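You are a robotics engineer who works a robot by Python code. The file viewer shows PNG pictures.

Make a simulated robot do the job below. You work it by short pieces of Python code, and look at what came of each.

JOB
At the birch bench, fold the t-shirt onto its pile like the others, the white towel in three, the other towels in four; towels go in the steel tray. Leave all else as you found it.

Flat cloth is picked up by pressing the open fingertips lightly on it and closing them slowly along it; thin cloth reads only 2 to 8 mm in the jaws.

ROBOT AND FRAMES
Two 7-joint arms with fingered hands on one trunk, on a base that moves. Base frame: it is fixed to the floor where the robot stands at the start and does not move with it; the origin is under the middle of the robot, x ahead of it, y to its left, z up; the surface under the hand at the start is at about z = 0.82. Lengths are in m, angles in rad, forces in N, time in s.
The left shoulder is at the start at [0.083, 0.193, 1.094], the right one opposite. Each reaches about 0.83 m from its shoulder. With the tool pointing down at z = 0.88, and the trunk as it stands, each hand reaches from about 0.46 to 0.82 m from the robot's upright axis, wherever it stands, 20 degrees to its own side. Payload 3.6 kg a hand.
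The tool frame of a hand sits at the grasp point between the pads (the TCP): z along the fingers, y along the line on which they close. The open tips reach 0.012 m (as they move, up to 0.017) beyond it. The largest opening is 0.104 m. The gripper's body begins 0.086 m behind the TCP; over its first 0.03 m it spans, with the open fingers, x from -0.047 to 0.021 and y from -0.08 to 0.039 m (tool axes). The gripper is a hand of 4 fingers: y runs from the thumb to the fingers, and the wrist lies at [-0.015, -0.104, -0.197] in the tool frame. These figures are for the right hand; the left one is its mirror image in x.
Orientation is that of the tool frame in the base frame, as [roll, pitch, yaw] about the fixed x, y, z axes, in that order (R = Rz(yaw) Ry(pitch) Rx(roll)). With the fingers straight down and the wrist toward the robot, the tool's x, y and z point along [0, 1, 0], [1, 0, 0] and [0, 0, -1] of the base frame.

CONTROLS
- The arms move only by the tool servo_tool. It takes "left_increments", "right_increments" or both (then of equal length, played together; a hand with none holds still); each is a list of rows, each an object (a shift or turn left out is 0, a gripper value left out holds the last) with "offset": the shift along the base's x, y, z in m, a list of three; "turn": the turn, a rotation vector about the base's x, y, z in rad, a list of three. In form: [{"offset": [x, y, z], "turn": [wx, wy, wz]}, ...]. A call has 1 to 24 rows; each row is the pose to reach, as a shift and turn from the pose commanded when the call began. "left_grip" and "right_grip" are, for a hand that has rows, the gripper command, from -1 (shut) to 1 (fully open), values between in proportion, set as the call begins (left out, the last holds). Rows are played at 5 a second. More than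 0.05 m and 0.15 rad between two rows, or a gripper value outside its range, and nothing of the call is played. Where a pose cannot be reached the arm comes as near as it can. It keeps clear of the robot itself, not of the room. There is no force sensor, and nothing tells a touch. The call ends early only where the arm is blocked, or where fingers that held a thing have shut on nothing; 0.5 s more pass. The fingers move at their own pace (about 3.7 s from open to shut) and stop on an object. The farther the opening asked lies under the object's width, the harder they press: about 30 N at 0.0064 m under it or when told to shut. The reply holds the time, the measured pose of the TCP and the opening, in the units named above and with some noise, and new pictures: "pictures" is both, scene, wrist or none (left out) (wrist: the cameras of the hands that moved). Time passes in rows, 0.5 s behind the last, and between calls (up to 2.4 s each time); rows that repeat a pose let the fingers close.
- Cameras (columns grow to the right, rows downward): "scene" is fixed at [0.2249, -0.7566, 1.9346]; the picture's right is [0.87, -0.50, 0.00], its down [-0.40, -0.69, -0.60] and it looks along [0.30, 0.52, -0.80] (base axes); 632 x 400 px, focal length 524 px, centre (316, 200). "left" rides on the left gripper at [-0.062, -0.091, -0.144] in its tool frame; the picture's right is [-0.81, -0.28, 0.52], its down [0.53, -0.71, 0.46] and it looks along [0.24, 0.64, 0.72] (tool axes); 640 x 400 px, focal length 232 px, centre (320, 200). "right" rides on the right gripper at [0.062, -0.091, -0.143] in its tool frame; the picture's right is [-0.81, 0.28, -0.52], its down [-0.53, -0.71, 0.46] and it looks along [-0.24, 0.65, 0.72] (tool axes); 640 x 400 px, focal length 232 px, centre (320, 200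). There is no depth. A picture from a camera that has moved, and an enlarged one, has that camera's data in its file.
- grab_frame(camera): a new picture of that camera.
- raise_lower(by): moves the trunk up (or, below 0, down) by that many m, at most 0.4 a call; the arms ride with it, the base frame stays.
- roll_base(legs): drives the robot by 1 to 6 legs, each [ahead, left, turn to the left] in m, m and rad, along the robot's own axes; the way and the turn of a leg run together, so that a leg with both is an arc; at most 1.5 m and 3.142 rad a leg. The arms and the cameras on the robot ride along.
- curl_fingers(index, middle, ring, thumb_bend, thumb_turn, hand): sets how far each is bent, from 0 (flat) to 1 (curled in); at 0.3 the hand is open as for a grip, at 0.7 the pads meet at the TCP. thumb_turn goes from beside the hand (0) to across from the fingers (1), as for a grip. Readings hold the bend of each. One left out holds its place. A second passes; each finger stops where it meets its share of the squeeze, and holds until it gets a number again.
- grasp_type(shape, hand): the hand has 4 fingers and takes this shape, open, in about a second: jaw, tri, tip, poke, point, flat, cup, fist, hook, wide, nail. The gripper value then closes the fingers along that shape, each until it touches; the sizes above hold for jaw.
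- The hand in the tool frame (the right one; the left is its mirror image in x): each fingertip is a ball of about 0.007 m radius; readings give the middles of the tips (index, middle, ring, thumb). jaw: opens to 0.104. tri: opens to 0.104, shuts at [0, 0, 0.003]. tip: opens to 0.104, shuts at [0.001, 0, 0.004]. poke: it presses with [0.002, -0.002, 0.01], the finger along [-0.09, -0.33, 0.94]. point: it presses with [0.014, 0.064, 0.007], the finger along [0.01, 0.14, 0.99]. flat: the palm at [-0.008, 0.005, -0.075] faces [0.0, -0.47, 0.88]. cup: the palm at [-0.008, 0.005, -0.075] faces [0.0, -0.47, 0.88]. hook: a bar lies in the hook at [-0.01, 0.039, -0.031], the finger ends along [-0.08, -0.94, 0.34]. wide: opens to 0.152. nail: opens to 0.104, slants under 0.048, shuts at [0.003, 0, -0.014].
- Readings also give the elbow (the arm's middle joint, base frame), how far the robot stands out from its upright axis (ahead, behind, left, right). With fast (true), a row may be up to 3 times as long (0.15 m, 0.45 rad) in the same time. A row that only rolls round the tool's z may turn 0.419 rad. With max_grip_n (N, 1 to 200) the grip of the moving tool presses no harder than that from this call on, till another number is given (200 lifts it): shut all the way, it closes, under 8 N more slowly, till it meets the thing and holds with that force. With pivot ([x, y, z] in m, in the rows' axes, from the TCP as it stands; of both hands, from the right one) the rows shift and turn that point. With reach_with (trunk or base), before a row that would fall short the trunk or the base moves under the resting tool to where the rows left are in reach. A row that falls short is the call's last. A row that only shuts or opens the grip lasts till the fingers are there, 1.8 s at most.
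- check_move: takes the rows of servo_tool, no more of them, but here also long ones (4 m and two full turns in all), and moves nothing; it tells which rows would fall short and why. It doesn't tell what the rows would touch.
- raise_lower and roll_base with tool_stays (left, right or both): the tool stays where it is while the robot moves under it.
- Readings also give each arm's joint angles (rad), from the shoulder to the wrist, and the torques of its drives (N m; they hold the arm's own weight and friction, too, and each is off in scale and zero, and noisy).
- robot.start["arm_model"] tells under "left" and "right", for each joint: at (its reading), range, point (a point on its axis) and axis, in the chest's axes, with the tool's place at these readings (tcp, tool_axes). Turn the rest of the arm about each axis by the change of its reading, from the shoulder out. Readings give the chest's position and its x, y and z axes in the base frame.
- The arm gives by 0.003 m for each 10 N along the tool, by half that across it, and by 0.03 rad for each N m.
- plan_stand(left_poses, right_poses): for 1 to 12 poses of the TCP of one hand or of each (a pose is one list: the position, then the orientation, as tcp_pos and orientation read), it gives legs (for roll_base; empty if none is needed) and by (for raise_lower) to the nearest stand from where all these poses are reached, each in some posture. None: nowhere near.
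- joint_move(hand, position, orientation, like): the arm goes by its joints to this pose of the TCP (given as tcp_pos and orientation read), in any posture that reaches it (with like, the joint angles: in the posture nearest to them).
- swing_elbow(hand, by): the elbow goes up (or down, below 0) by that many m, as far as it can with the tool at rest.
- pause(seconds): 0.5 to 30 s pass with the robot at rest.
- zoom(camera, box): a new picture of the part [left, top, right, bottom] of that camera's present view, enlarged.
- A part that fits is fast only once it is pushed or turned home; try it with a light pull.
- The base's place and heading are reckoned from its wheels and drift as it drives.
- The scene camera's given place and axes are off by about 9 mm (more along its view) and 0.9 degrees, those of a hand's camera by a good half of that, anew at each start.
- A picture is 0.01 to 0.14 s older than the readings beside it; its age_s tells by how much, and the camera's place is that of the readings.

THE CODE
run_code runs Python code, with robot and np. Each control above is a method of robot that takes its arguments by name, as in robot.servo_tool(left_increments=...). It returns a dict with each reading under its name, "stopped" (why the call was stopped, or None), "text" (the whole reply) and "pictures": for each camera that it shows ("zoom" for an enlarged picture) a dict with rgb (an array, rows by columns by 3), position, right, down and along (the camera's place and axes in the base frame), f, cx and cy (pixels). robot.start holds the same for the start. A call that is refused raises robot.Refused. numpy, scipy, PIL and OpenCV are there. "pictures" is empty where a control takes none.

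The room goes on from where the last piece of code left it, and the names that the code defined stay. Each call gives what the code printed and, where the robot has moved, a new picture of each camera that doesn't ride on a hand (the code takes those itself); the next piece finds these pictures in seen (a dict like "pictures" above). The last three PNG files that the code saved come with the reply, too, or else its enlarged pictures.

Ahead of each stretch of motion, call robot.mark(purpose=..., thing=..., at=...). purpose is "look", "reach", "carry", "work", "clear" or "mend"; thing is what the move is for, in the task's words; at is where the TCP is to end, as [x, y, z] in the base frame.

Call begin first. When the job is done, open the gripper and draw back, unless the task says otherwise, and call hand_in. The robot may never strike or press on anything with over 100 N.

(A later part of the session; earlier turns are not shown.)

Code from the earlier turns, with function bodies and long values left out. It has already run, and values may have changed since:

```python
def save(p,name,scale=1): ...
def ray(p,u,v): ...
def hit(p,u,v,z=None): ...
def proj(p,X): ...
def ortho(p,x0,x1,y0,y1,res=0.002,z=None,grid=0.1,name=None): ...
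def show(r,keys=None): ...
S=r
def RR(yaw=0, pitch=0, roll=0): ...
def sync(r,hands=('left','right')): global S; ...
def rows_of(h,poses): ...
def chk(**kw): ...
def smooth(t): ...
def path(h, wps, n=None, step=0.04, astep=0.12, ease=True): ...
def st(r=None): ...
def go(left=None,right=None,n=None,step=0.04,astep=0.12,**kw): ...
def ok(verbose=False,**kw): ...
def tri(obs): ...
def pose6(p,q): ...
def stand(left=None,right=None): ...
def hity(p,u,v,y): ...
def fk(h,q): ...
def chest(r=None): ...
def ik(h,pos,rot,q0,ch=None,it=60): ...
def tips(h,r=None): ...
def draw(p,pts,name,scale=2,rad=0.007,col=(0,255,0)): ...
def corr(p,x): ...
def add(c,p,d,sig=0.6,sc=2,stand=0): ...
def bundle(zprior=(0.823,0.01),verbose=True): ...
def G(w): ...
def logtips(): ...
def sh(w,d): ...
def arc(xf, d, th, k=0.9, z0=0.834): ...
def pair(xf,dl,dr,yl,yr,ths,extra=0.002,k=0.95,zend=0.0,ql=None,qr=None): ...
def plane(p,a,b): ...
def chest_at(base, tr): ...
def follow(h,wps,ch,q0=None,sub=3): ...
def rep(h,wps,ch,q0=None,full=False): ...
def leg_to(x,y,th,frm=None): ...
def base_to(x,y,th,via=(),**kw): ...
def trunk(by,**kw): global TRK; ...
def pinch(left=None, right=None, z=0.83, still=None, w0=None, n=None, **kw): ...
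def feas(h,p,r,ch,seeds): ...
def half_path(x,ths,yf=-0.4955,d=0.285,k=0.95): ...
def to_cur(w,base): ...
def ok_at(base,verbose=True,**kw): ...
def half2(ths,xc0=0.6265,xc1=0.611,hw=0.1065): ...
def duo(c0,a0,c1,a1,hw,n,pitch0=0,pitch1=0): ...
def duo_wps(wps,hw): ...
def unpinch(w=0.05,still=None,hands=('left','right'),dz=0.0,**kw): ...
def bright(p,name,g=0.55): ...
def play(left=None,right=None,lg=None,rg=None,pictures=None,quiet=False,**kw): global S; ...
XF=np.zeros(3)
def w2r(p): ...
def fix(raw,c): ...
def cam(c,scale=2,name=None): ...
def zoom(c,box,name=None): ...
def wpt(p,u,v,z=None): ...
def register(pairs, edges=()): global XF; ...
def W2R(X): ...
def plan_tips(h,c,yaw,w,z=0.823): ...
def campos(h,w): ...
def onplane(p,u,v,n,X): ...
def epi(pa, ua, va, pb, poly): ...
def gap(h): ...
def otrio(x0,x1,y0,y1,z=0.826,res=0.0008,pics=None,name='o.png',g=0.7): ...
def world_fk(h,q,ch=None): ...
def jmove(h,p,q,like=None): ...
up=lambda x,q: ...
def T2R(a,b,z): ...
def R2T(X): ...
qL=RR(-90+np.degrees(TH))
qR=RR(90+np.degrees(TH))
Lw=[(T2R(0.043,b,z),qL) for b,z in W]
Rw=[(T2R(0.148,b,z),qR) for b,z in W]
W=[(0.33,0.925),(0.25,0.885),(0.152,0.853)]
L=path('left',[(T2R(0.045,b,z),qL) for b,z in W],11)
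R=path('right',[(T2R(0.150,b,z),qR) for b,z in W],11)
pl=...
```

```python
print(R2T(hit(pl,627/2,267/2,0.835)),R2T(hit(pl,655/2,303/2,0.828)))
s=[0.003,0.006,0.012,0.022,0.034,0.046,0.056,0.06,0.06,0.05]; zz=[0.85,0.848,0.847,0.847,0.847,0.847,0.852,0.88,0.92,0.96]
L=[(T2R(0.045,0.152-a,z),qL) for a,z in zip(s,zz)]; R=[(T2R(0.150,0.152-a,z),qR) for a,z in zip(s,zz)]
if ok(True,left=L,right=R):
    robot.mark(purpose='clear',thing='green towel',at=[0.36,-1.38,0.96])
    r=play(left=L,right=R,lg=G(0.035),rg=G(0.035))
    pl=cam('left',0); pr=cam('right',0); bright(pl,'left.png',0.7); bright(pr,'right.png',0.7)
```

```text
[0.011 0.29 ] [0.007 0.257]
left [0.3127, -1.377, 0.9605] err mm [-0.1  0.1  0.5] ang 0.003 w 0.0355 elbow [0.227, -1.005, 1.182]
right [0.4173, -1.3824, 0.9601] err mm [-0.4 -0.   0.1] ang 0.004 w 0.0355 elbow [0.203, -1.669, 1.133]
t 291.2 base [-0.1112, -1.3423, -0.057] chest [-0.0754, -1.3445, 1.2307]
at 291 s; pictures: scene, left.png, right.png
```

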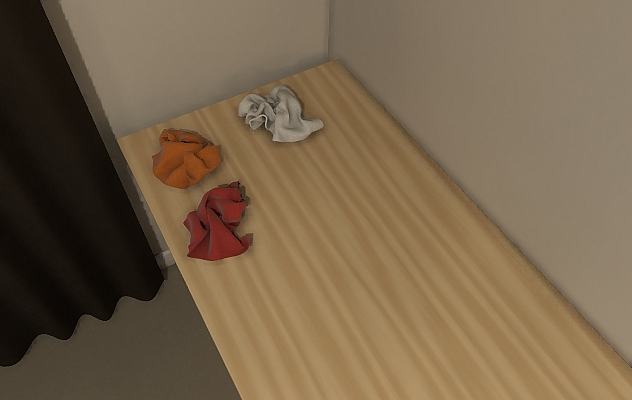

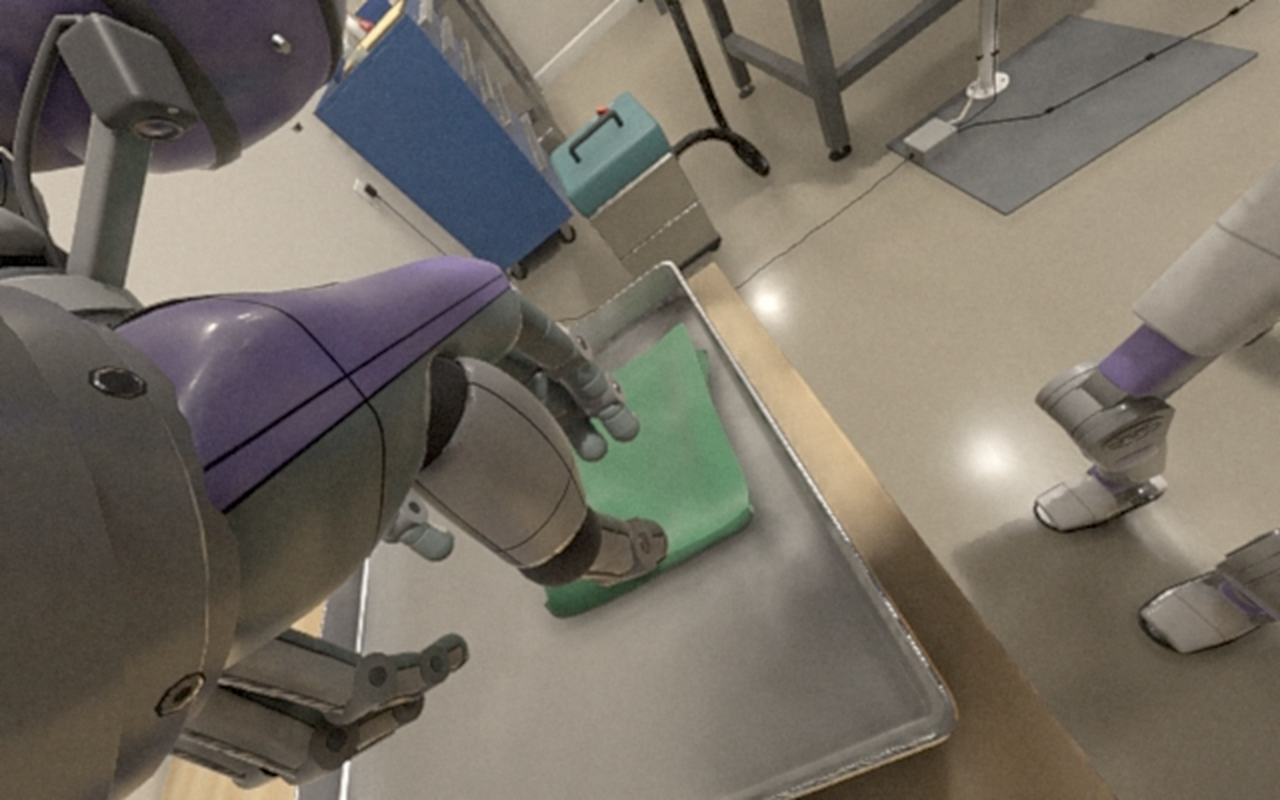

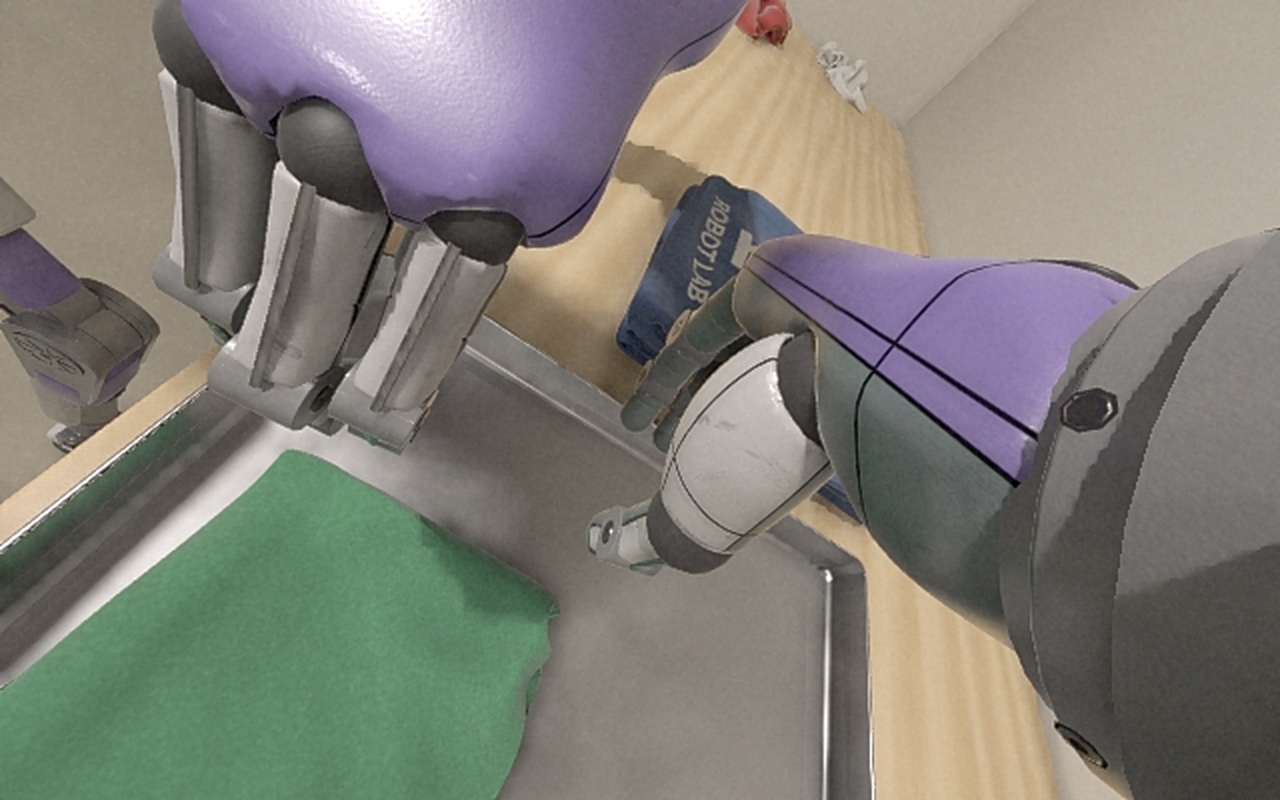

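```python
ZR0=zoom('scene',[168,172,273,270],None); ZO0=zoom('scene',[135,118,240,198],None); ZW0=zoom('scene',[228,75,333,152],None)
bright(ZR0,'z1.png',0.6); bright(ZO0,'z2.png',0.6); bright(ZW0,'z3.png',0.8)
```

```text
at 291 s; pictures: z1.png, z2.png, z3.png
```

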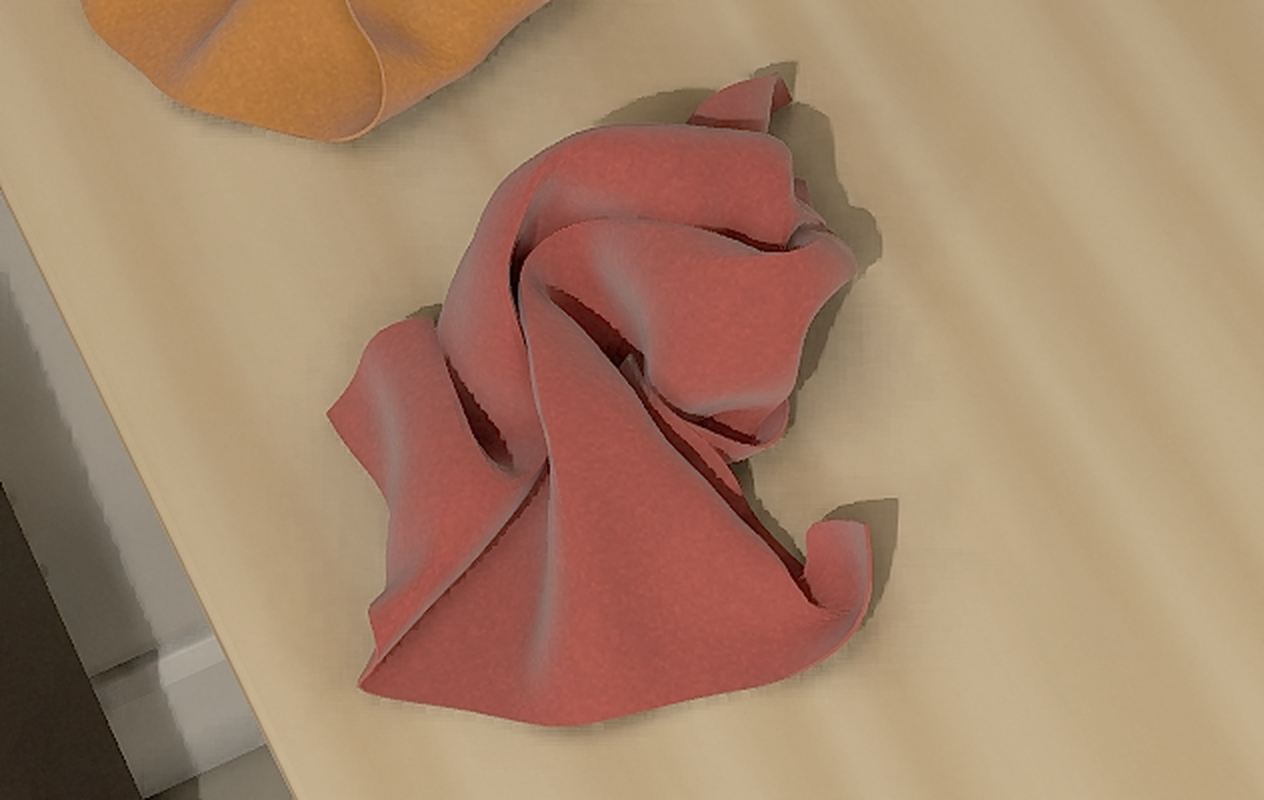

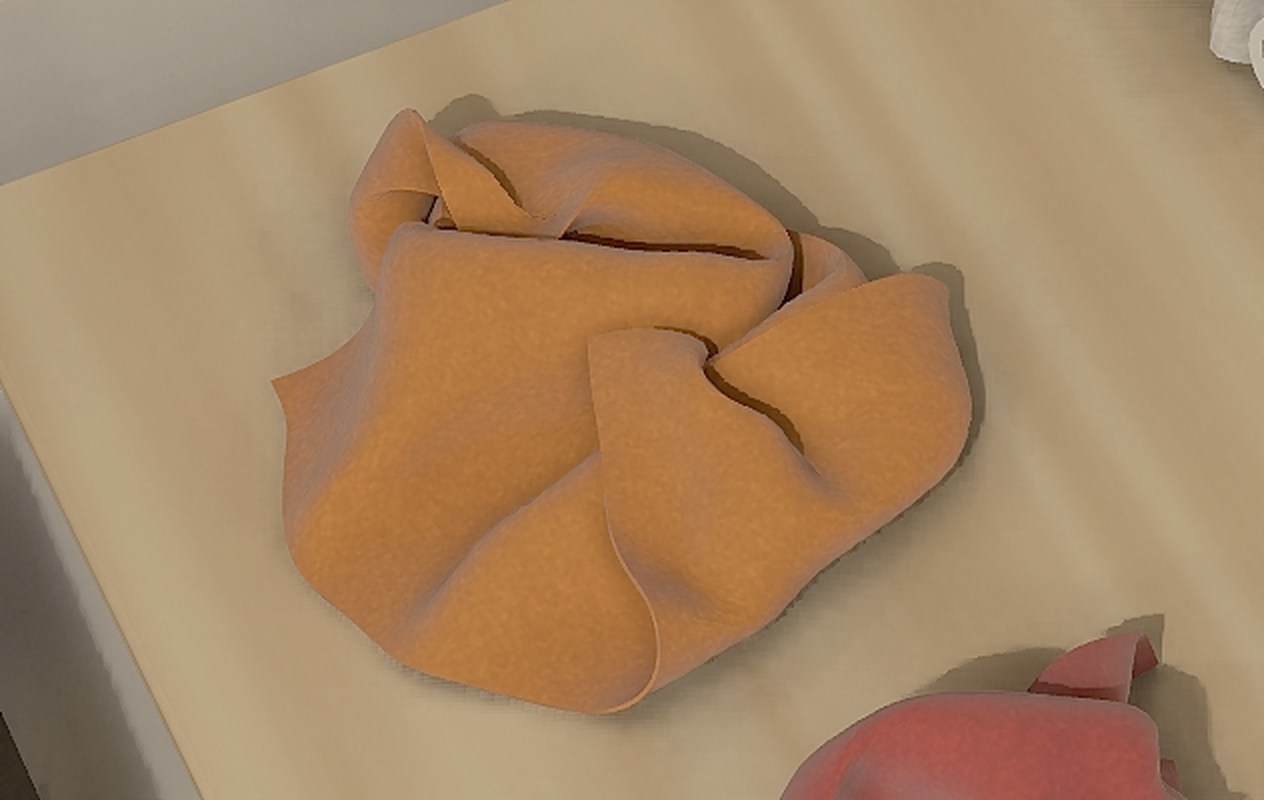

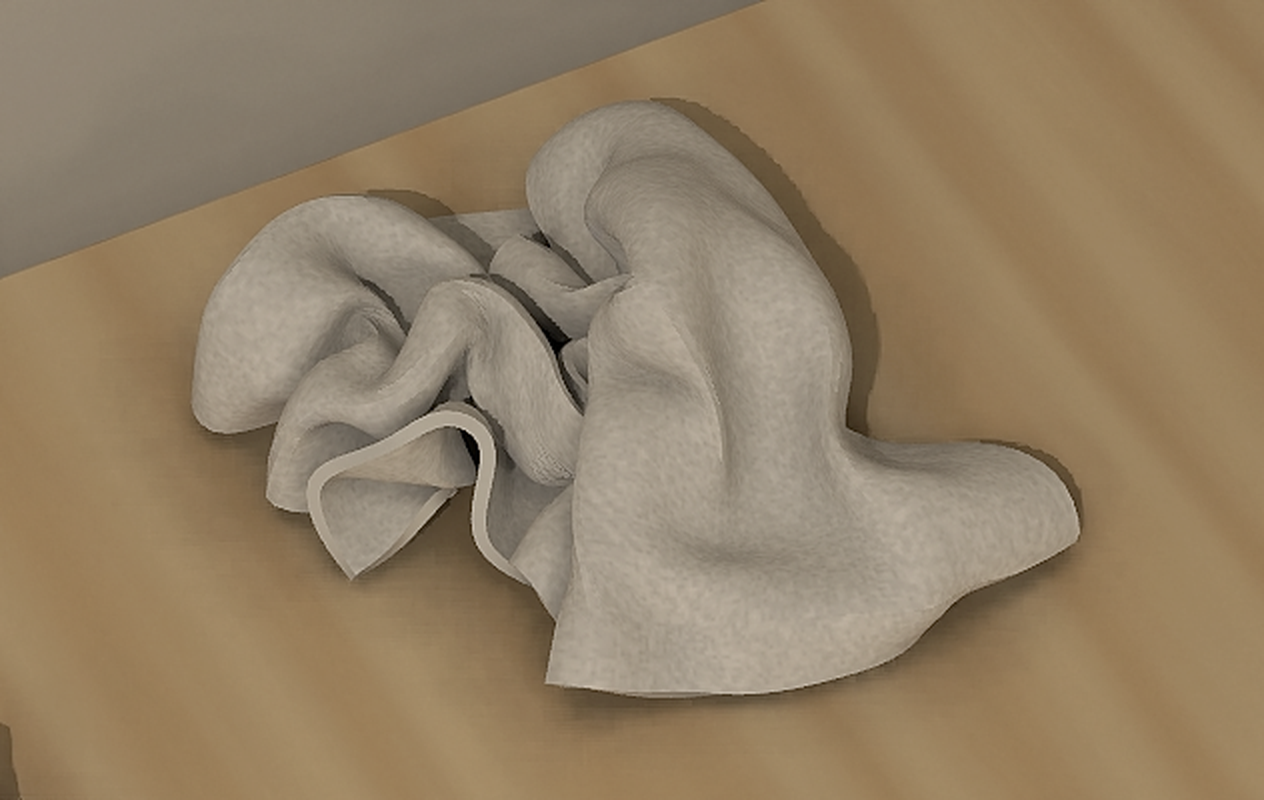

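```python
def rel(x,y,z,yaw=0,pitch=0,roll=0,base=None):
    bx,by,bt=base or S['robot x, y, heading']; c,s=np.cos(bt),np.sin(bt)
    return (np.array([bx+c*x-s*y,by+s*x+c*y,z]),RR(yaw+np.degrees(bt),pitch,roll))
robot.mark(purpose='reach',thing='red towel',at=[0.45,-0.06,0.86])
Lw=[rel(0.42,0.05,1.0,-70),rel(0.43,0.13,1.02,-15)]; Rw=[rel(0.53,-0.10,1.0,75),rel(0.47,-0.12,1.03,45)]
Rw=[rel(0.53,-0.11,1.0,75),rel(0.47,-0.17,1.03,35)]
L=path('left',Lw,11);R=path('right',Rw,11)
if ok(True,left=L,right=R):
    r=play(left=L,right=R)
    pl=cam('left',0); pr=cam('right',0); bright(pl,'left.png',0.7); bright(pr,'right.png',0.7)
    otrio(0.22,0.55,-1.65,-1.3,z=0.832,res=0.0006,pics=[pl,pr],g=0.8)
```

```text
left [0.3254, -1.2366, 1.0204] err mm [-0.1  0.4  0.4] ang 0.007 w 0.0355 elbow [0.152, -0.911, 1.218]
right [0.3486, -1.5384, 1.0303] err mm [0.2 0.4 0.3] ang 0.007 w 0.0355 elbow [0.072, -1.815, 1.178]
t 293.9 base [-0.1112, -1.3423, -0.057] chest [-0.0749, -1.3444, 1.2298]
at 294 s; pictures: scene, left.png, right.png, o.png
```

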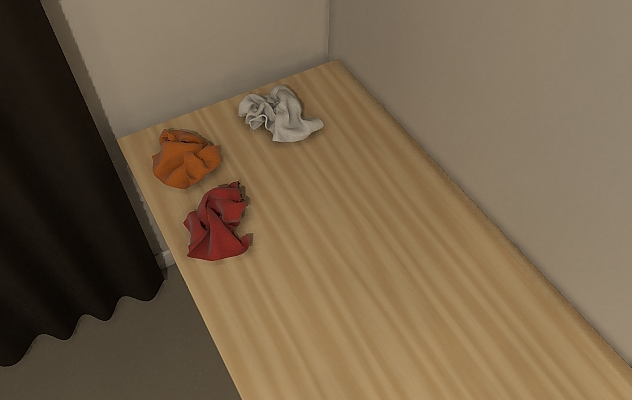

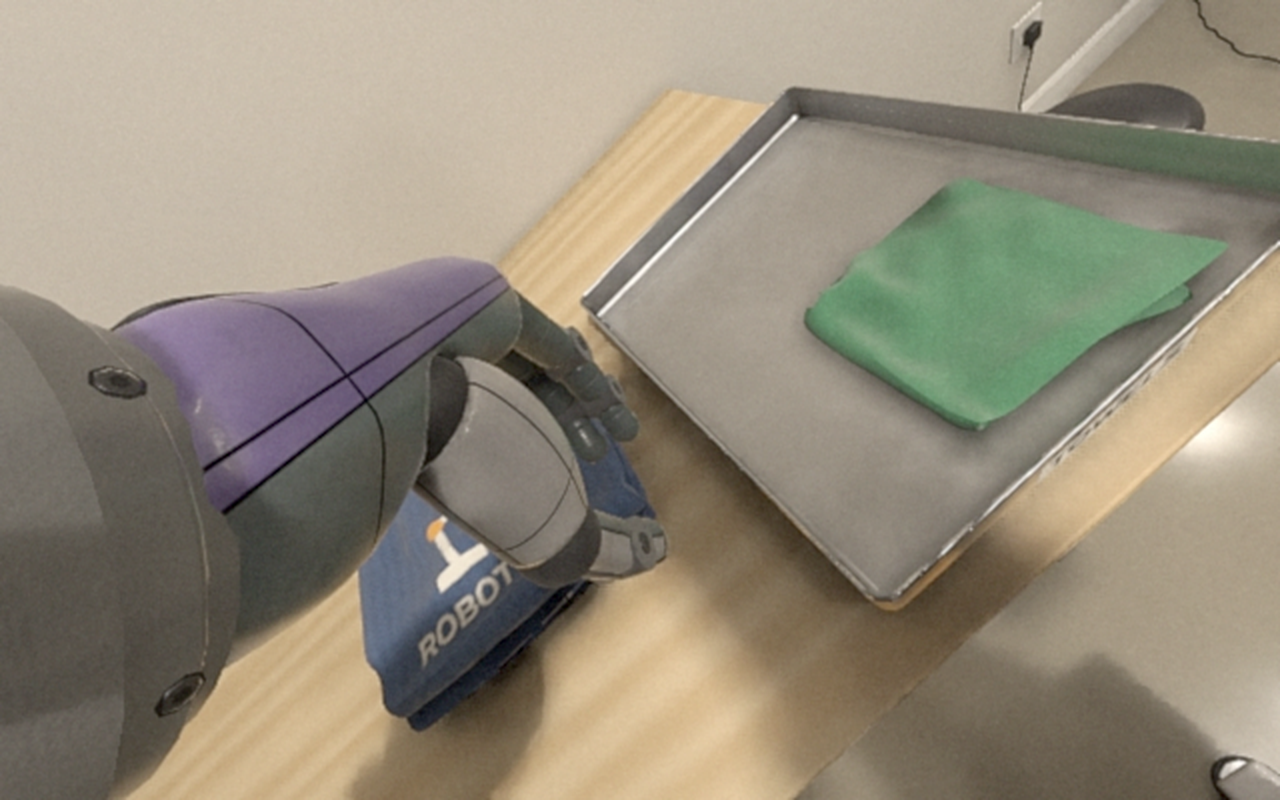

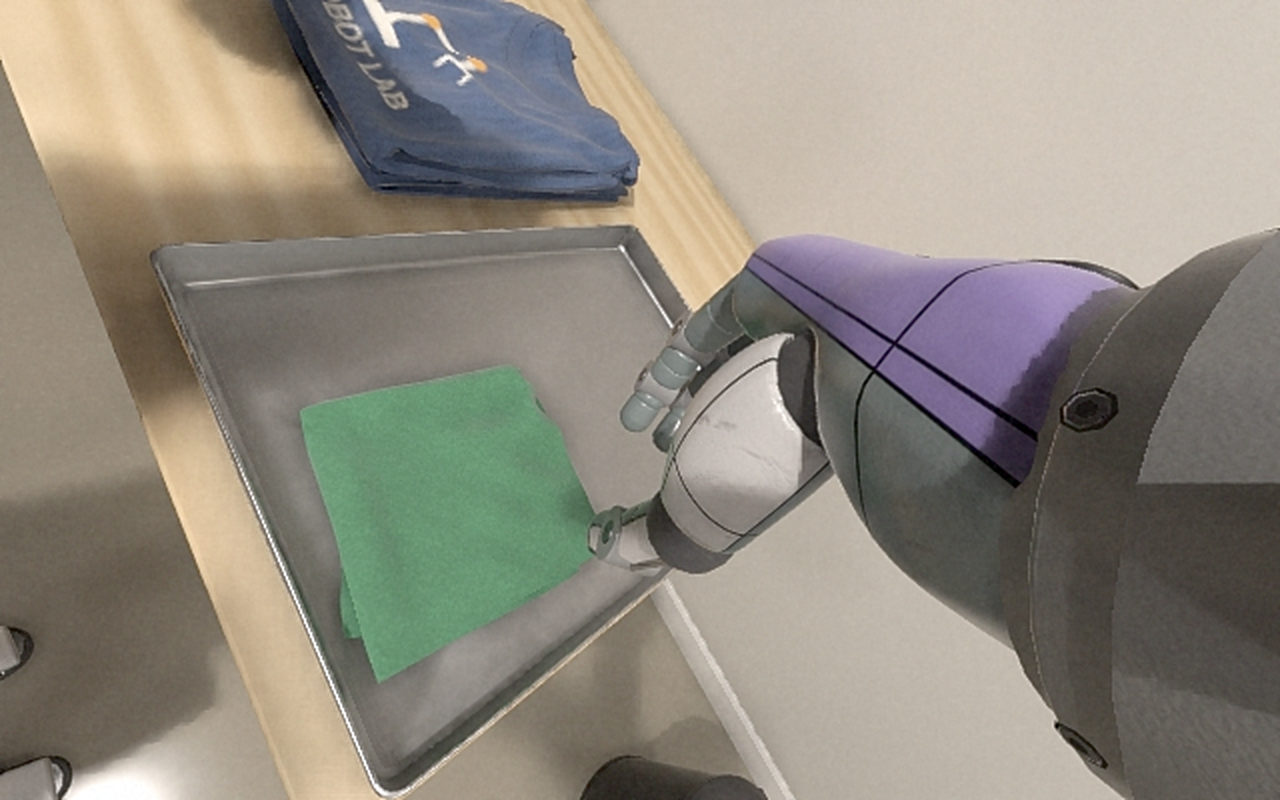

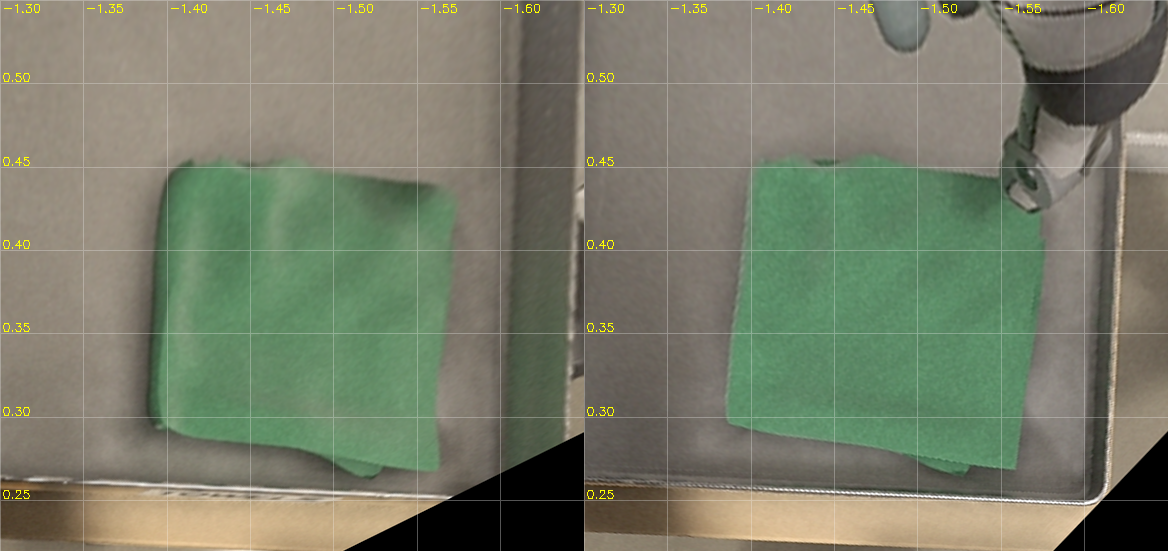

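```python
z1=zoom('left',[395,75,630,225],None); bright(z1,'z1.png',0.7)
z2=zoom('right',[135,170,335,350],None); bright(z2,'z2.png',0.7)
for nm,a,b in[('top near end',(1228,243),(380,681)),('low near end',(1190,293),(345,637)),('nose near',(978,428),(301,410))]:
    X,e=tri([(pl,a[0]/2,a[1]/2),(pr,b[0]/2,b[1]/2)]); print(nm,X,R2T(X),e)
```

```text
top near end [ 0.2685 -1.5578  0.8379] [0.01  0.285] [array([-0.7, -0.1]), array([-0.5,  0.4])]
low near end [ 0.2651 -1.5266  0.83  ] [0.005 0.254] [array([0.4, 0.1]), array([ 0.3, -0.2])]
nose near [ 0.2943 -1.3905  0.841 ] [0.027 0.116] [array([-1.1, -0.6]), array([-1.1,  0.5])]
at 294 s; pictures: z1.png, z2.png
```

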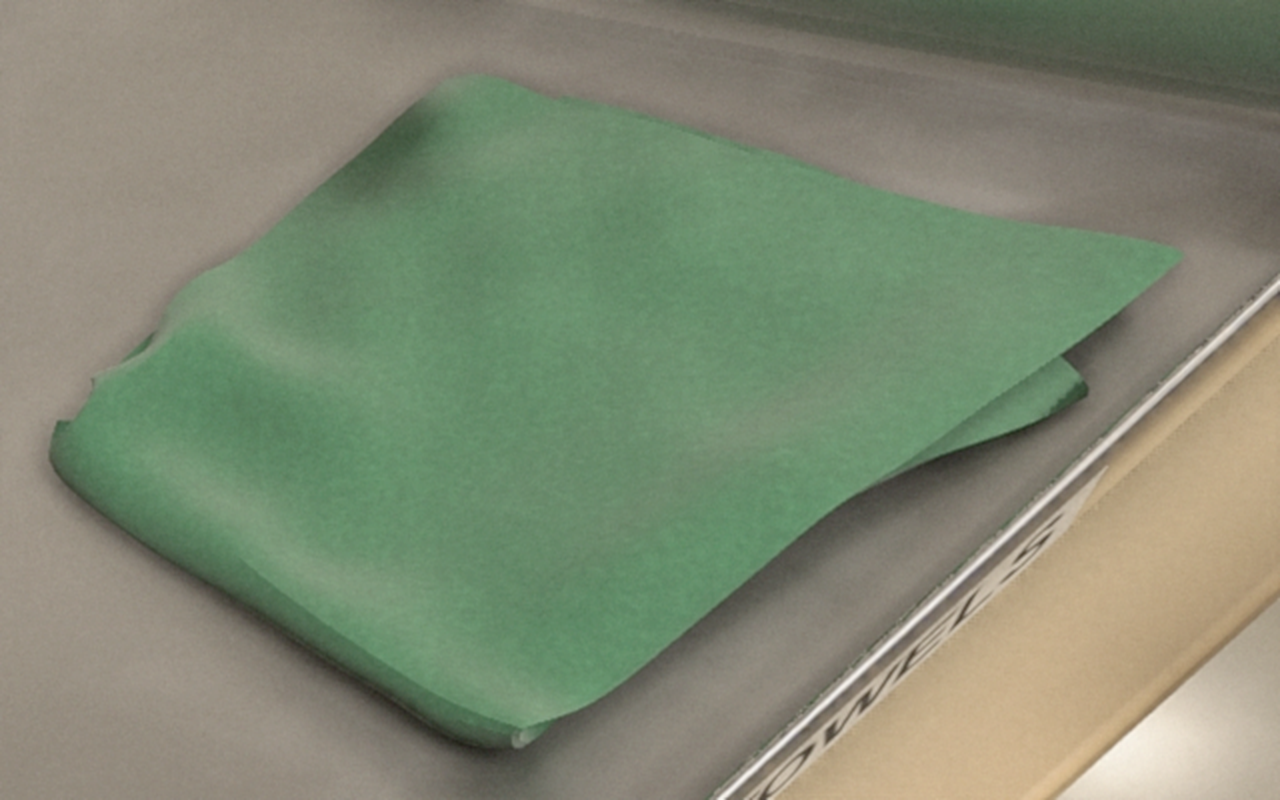

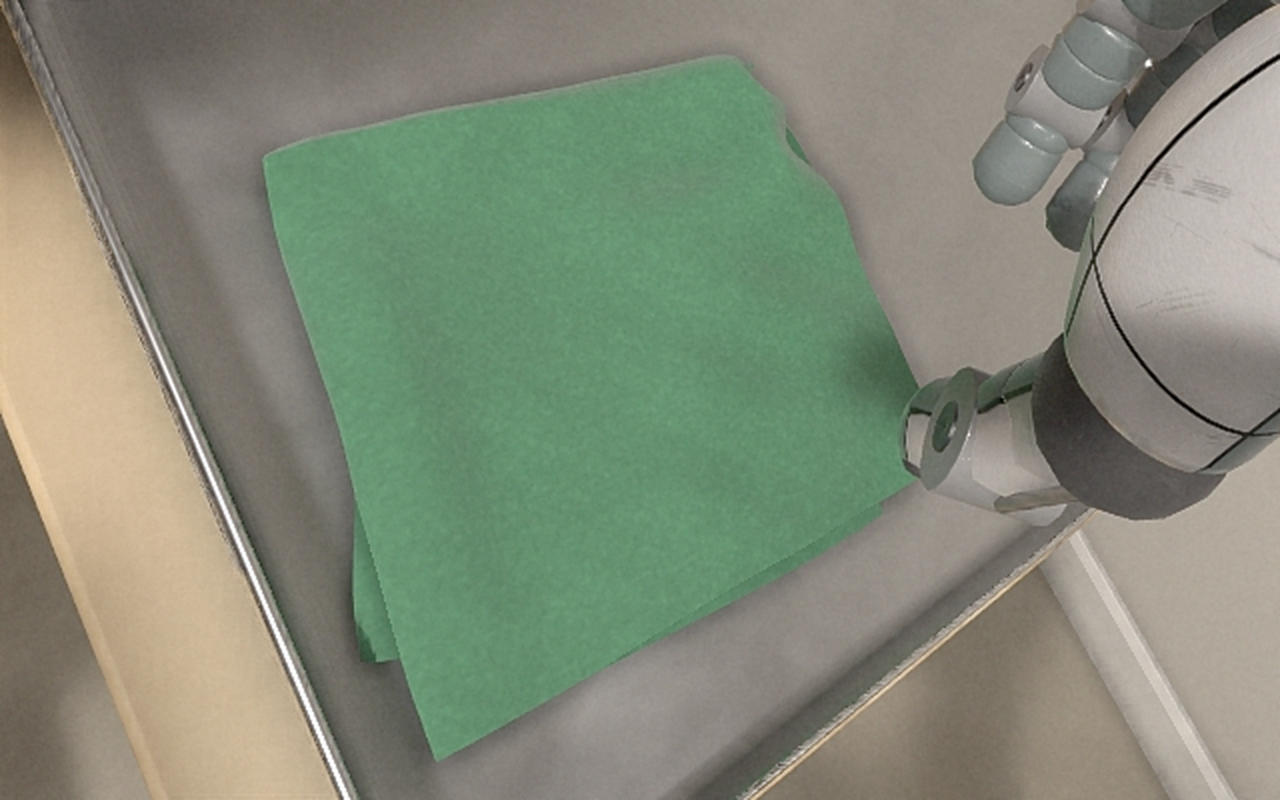

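```python
r=base_to(0.045,-0.30,-0.035)
pl=cam('left'); pr=cam('right'); ps=cam('scene')
```

```text
left [0.4711, -0.1589, 1.0201] err mm [0. 0. 0.] ang 0.000 w 0.0355 elbow [0.293, 0.164, 1.218]
right [0.4989, -0.46, 1.0301] err mm [0. 0. 0.] ang 0.000 w 0.0355 elbow [0.227, -0.741, 1.178]
t 303.6 base [0.0311, -0.2734, -0.032] chest [0.0726, -0.2729, 1.2297]
took 9.700000000000045
at 304 s; pictures: scene, left.png, right.png, scene.png
```

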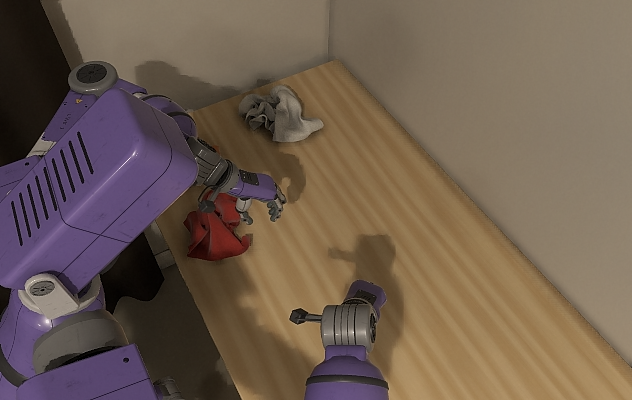

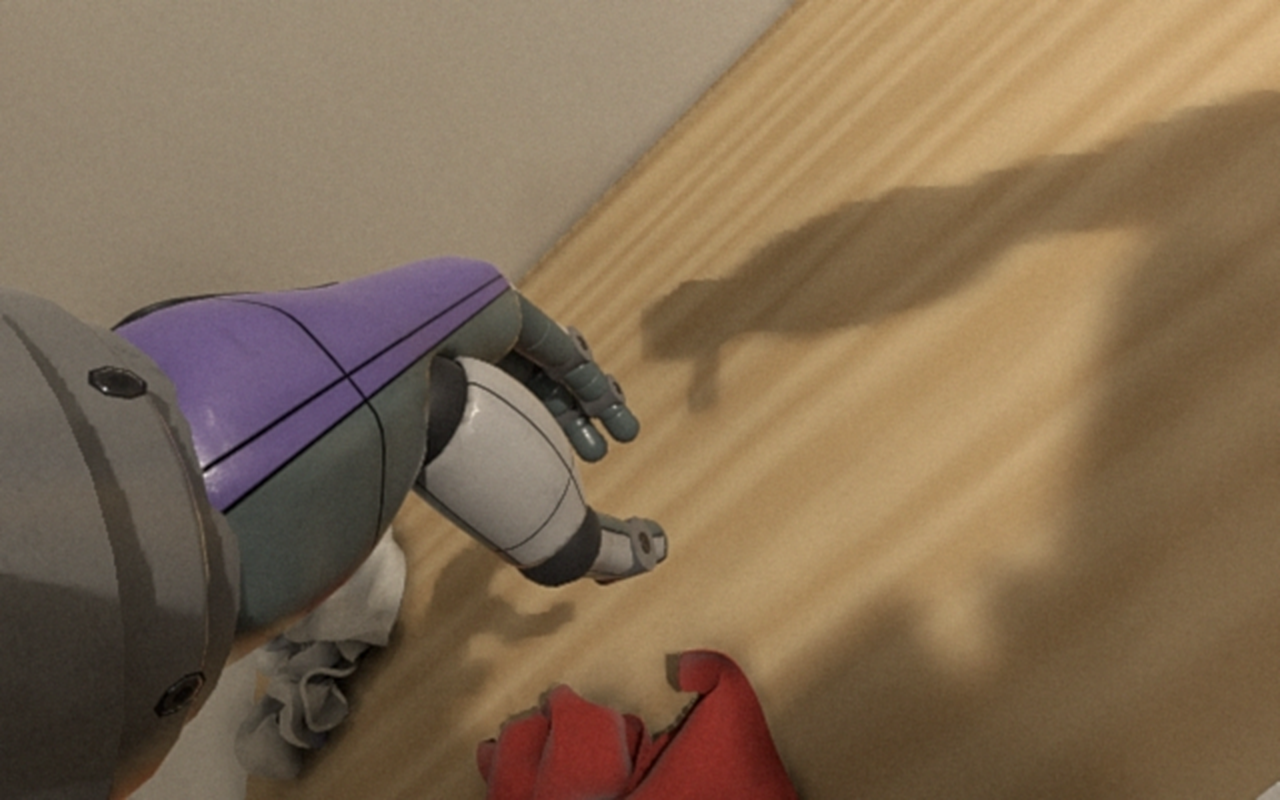

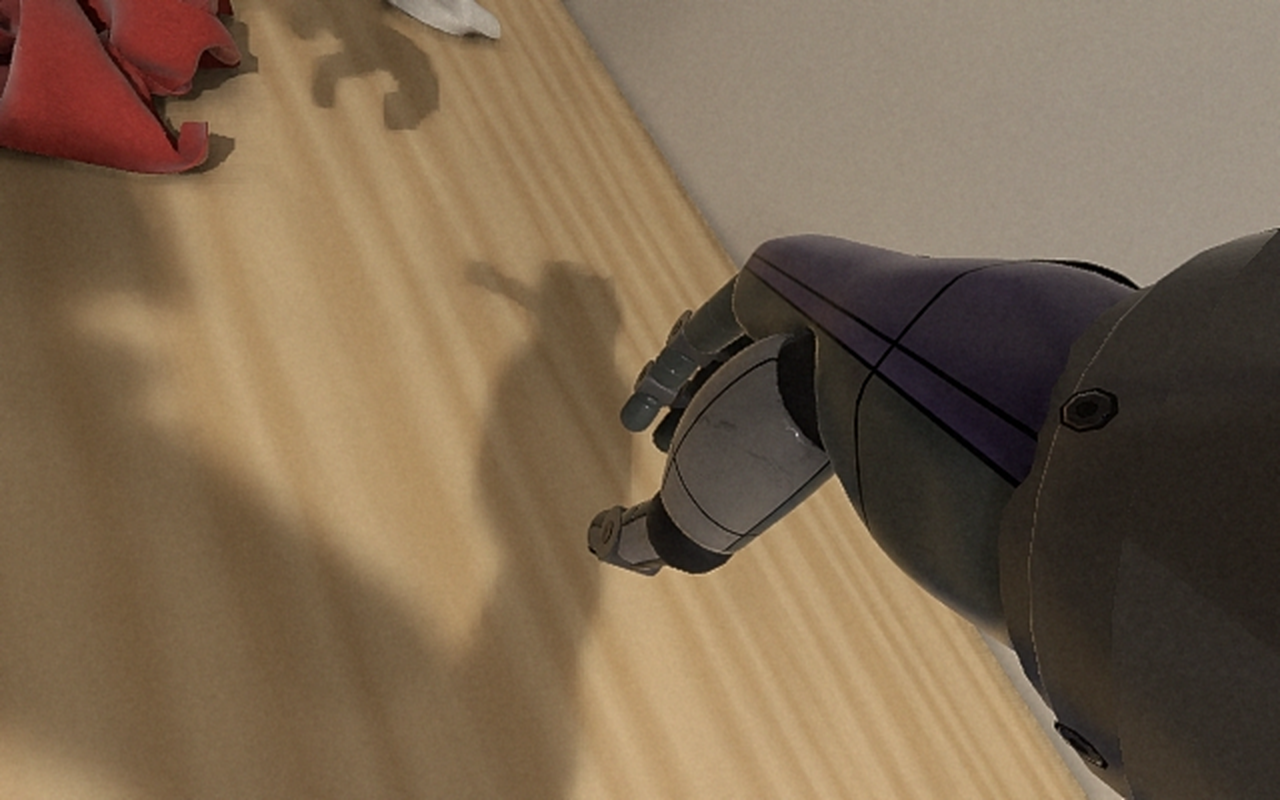

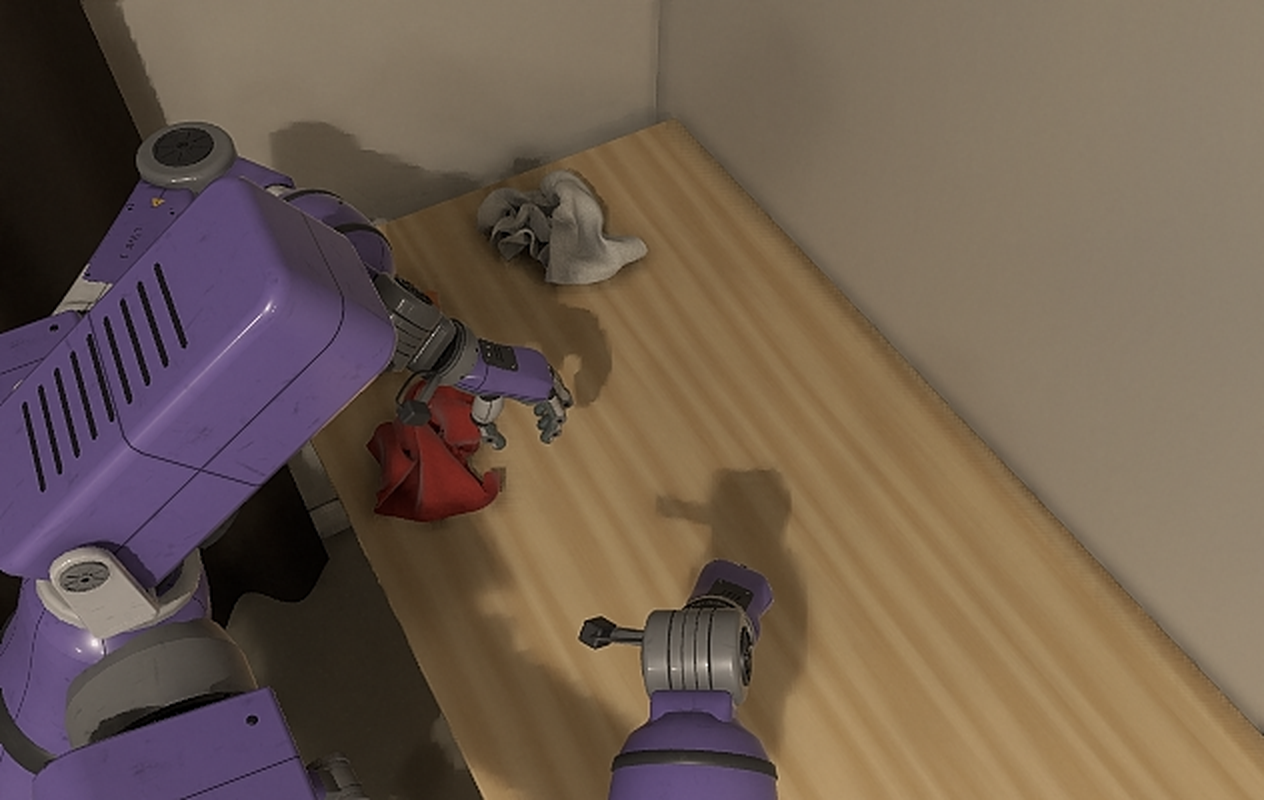

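```python
z1=zoom('left',[310,310,406,380],None); bright(z1,'z1.png',0.55)
z2=zoom('right',[50,35,146,100],None); bright(z2,'z2.png',0.55)
z3=zoom('scene',[205,215,275,265],None); bright(z3,'z3.png',0.55)
```

```text
at 304 s; pictures: z1.png, z2.png, z3.png
```

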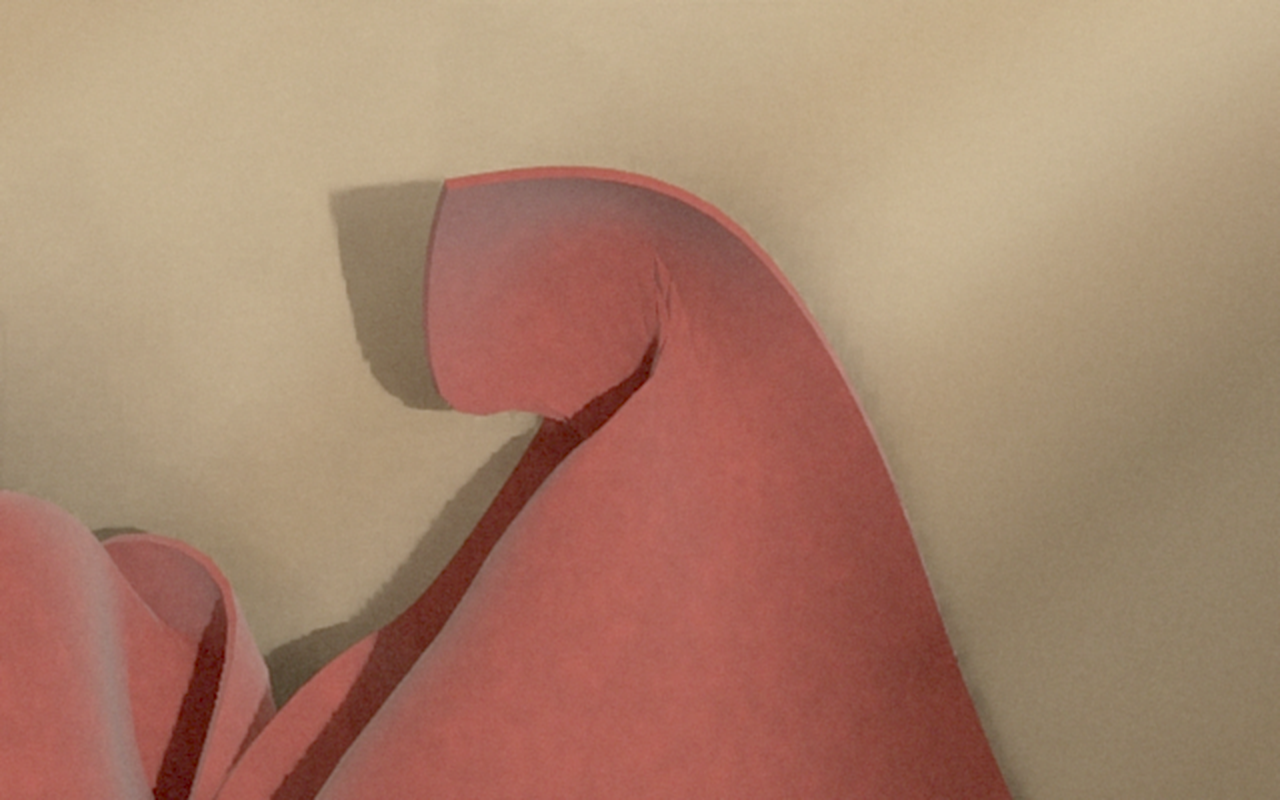

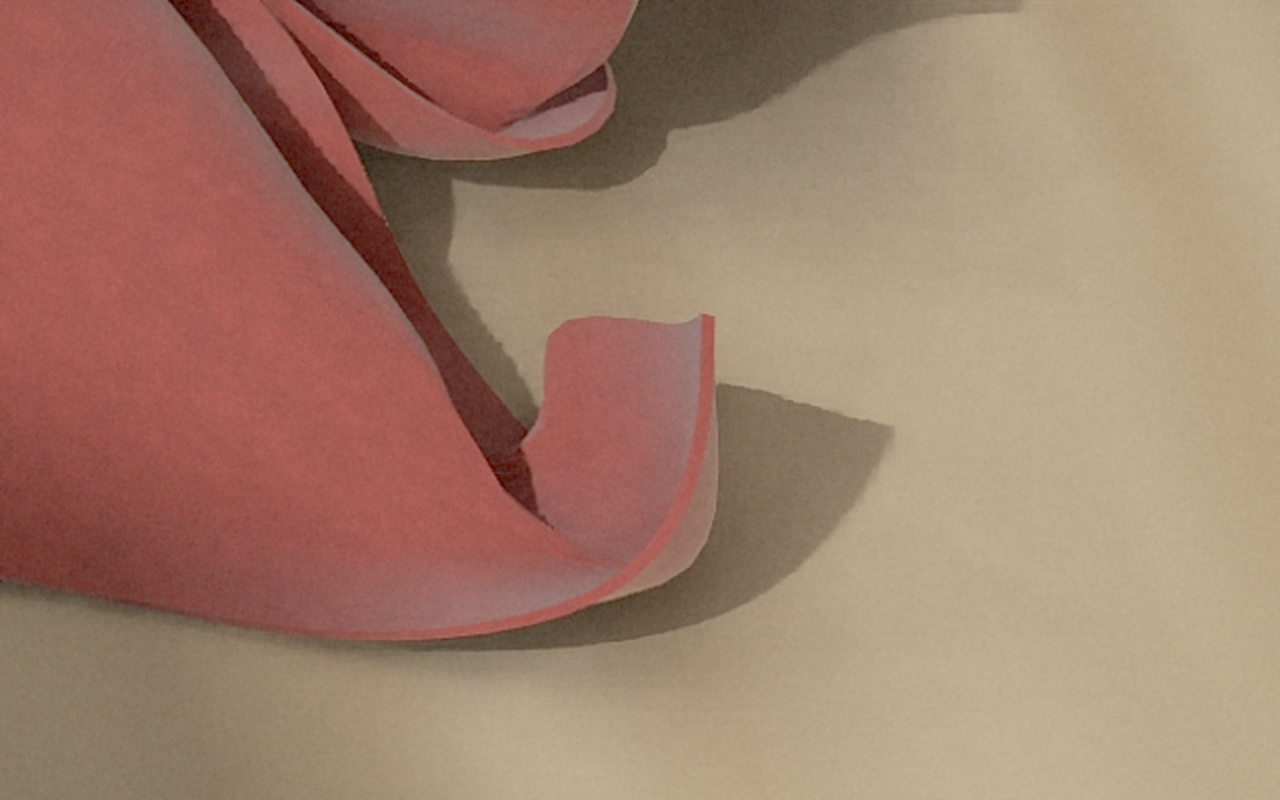

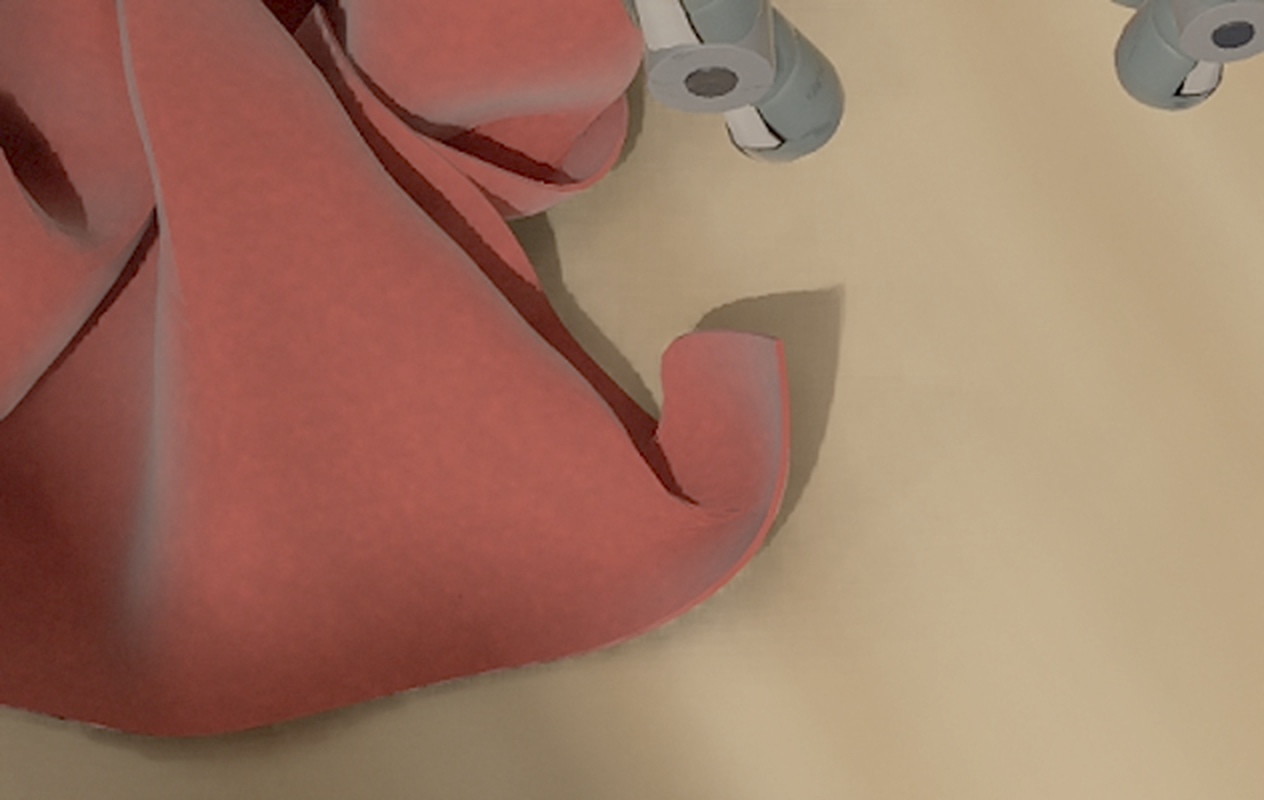

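```python
Xc,e=tri([(z1,447/2,180/2),(z2,710/2,316/2)]); print(Xc,e)
e1=[(710,316),(708,390),(700,450),(680,510),(645,560),(600,595),(520,622),(400,636),(300,634),(150,607),(0,580)]
for u,v in[(510,173),(580,172),(650,182),(720,215),(790,290),(860,410),(930,590)]: print('e1',epi(z1,u,v,z2,e1))
e2=[(710,316),(680,324),(620,318),(570,320),(548,340),(545,400),(525,440)]
for u,v in[(432,240),(426,310),(432,370),(450,408),(490,414),(560,420)]: print('e2',epi(z1,u,v,z2,e2))
Wc=wpt(z3,779,340,Xc[2]); print('world',Wc,W2R(Wc))
Ww=wpt(ps,646,250,0.83)
print(XF)
register([(Wc,z1,447,180),(Wc,z2,710,316)],edges=[])
print(np.round(hit(pl,520/2,283/2),3),np.round(hit(pl,795/2,5/2),3),np.round(hit(pr,565/2,3/2),3),np.round(hit(pr,1080/2,795/2),3))
print([np.round(W2R(wpt(ps,u,v,0.821)),3) for u,v in[(680,122),(1000,455),(1262,728)]])
```

```text
[ 0.4678 -0.0828  0.8547] [array([-3.2, -3.2]), array([-4.4,  1.2])]
e1 (array([ 0.4658, -0.0863,  0.8447]), 0.5)
e1 (array([ 0.4621, -0.0917,  0.8396]), 1.1)
e1 (array([ 0.4573, -0.0965,  0.8351]), 0.8)
e1 (array([ 0.4508, -0.0997,  0.8307]), 0.6)
e1 (array([ 0.4413, -0.1   ,  0.8261]), 0.5)
e1 (array([ 0.4289, -0.0973,  0.8215]), 1.0)
e1 (array([ 0.4126, -0.0915,  0.8197]), 1.0)
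e2 (array([ 0.4658, -0.0751,  0.8475]), 0.4)
e2 (array([ 0.4628, -0.0678,  0.8414]), 0.4)
e2 (array([ 0.4593, -0.0626,  0.8362]), 0.4)
e2 (array([ 0.4572, -0.0591,  0.8287]), 0.5)
e2 (array([ 0.4555, -0.0604,  0.8221]), 1.0)
e2 (array([ 0.4501, -0.0667,  0.8205]), 23.4)
world [ 0.45147729 -0.0700908   0.8547    ] [ 0.45965686 -0.06931826  0.8547    ]
[ 0.00985977  0.01085058 -0.02236304]
XF [ 0.0181 -0.0027 -0.0224] [-3.  -3.7 -4.1  1.5  0. ]
[ 1.025 -0.169  0.821] [ 0.996 -0.728  0.821] [1.068 0.309 0.821] [ 0.98  -1.063  0.821]
[array([1.06 , 0.403, 0.821]), array([ 1.04 , -0.377,  0.821]), array([ 1.029, -0.792,  0.821])]
at 304 s; pictures: none, as the robot has not moved
```

```python
q=RR(-3,0,12)
Lw=[((0.466,-0.09,0.90),q),((0.465,-0.080,0.86),q),((0.4625,-0.079,0.837),q)]
L=path('left',Lw,7)
if ok(True,left=L):
    robot.mark(purpose='reach',thing='red towel',at=[0.4625,-0.079,0.837])
    r=play(left=L,lg=G(0.021))
    z1=zoom('left',[270,185,400,285],None); bright(z1,'z1.png',0.55)
    z2=zoom('right',[50,25,156,100],None); bright(z2,'z2.png',0.55)
```

```text
left [0.4624, -0.079, 0.8372] err mm [-0.1  0.   0.2] ang 0.001 w 0.018 elbow [0.283, 0.159, 1.141]
right [0.4986, -0.4602, 1.0302] err mm [-0.3 -0.2  0.1] ang 0.002 w 0.0355 elbow [0.227, -0.741, 1.177]
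t 305.4 base [0.031, -0.2733, -0.032] chest [0.0726, -0.273, 1.2288]
at 305 s; pictures: scene, z1.png, z2.png
```

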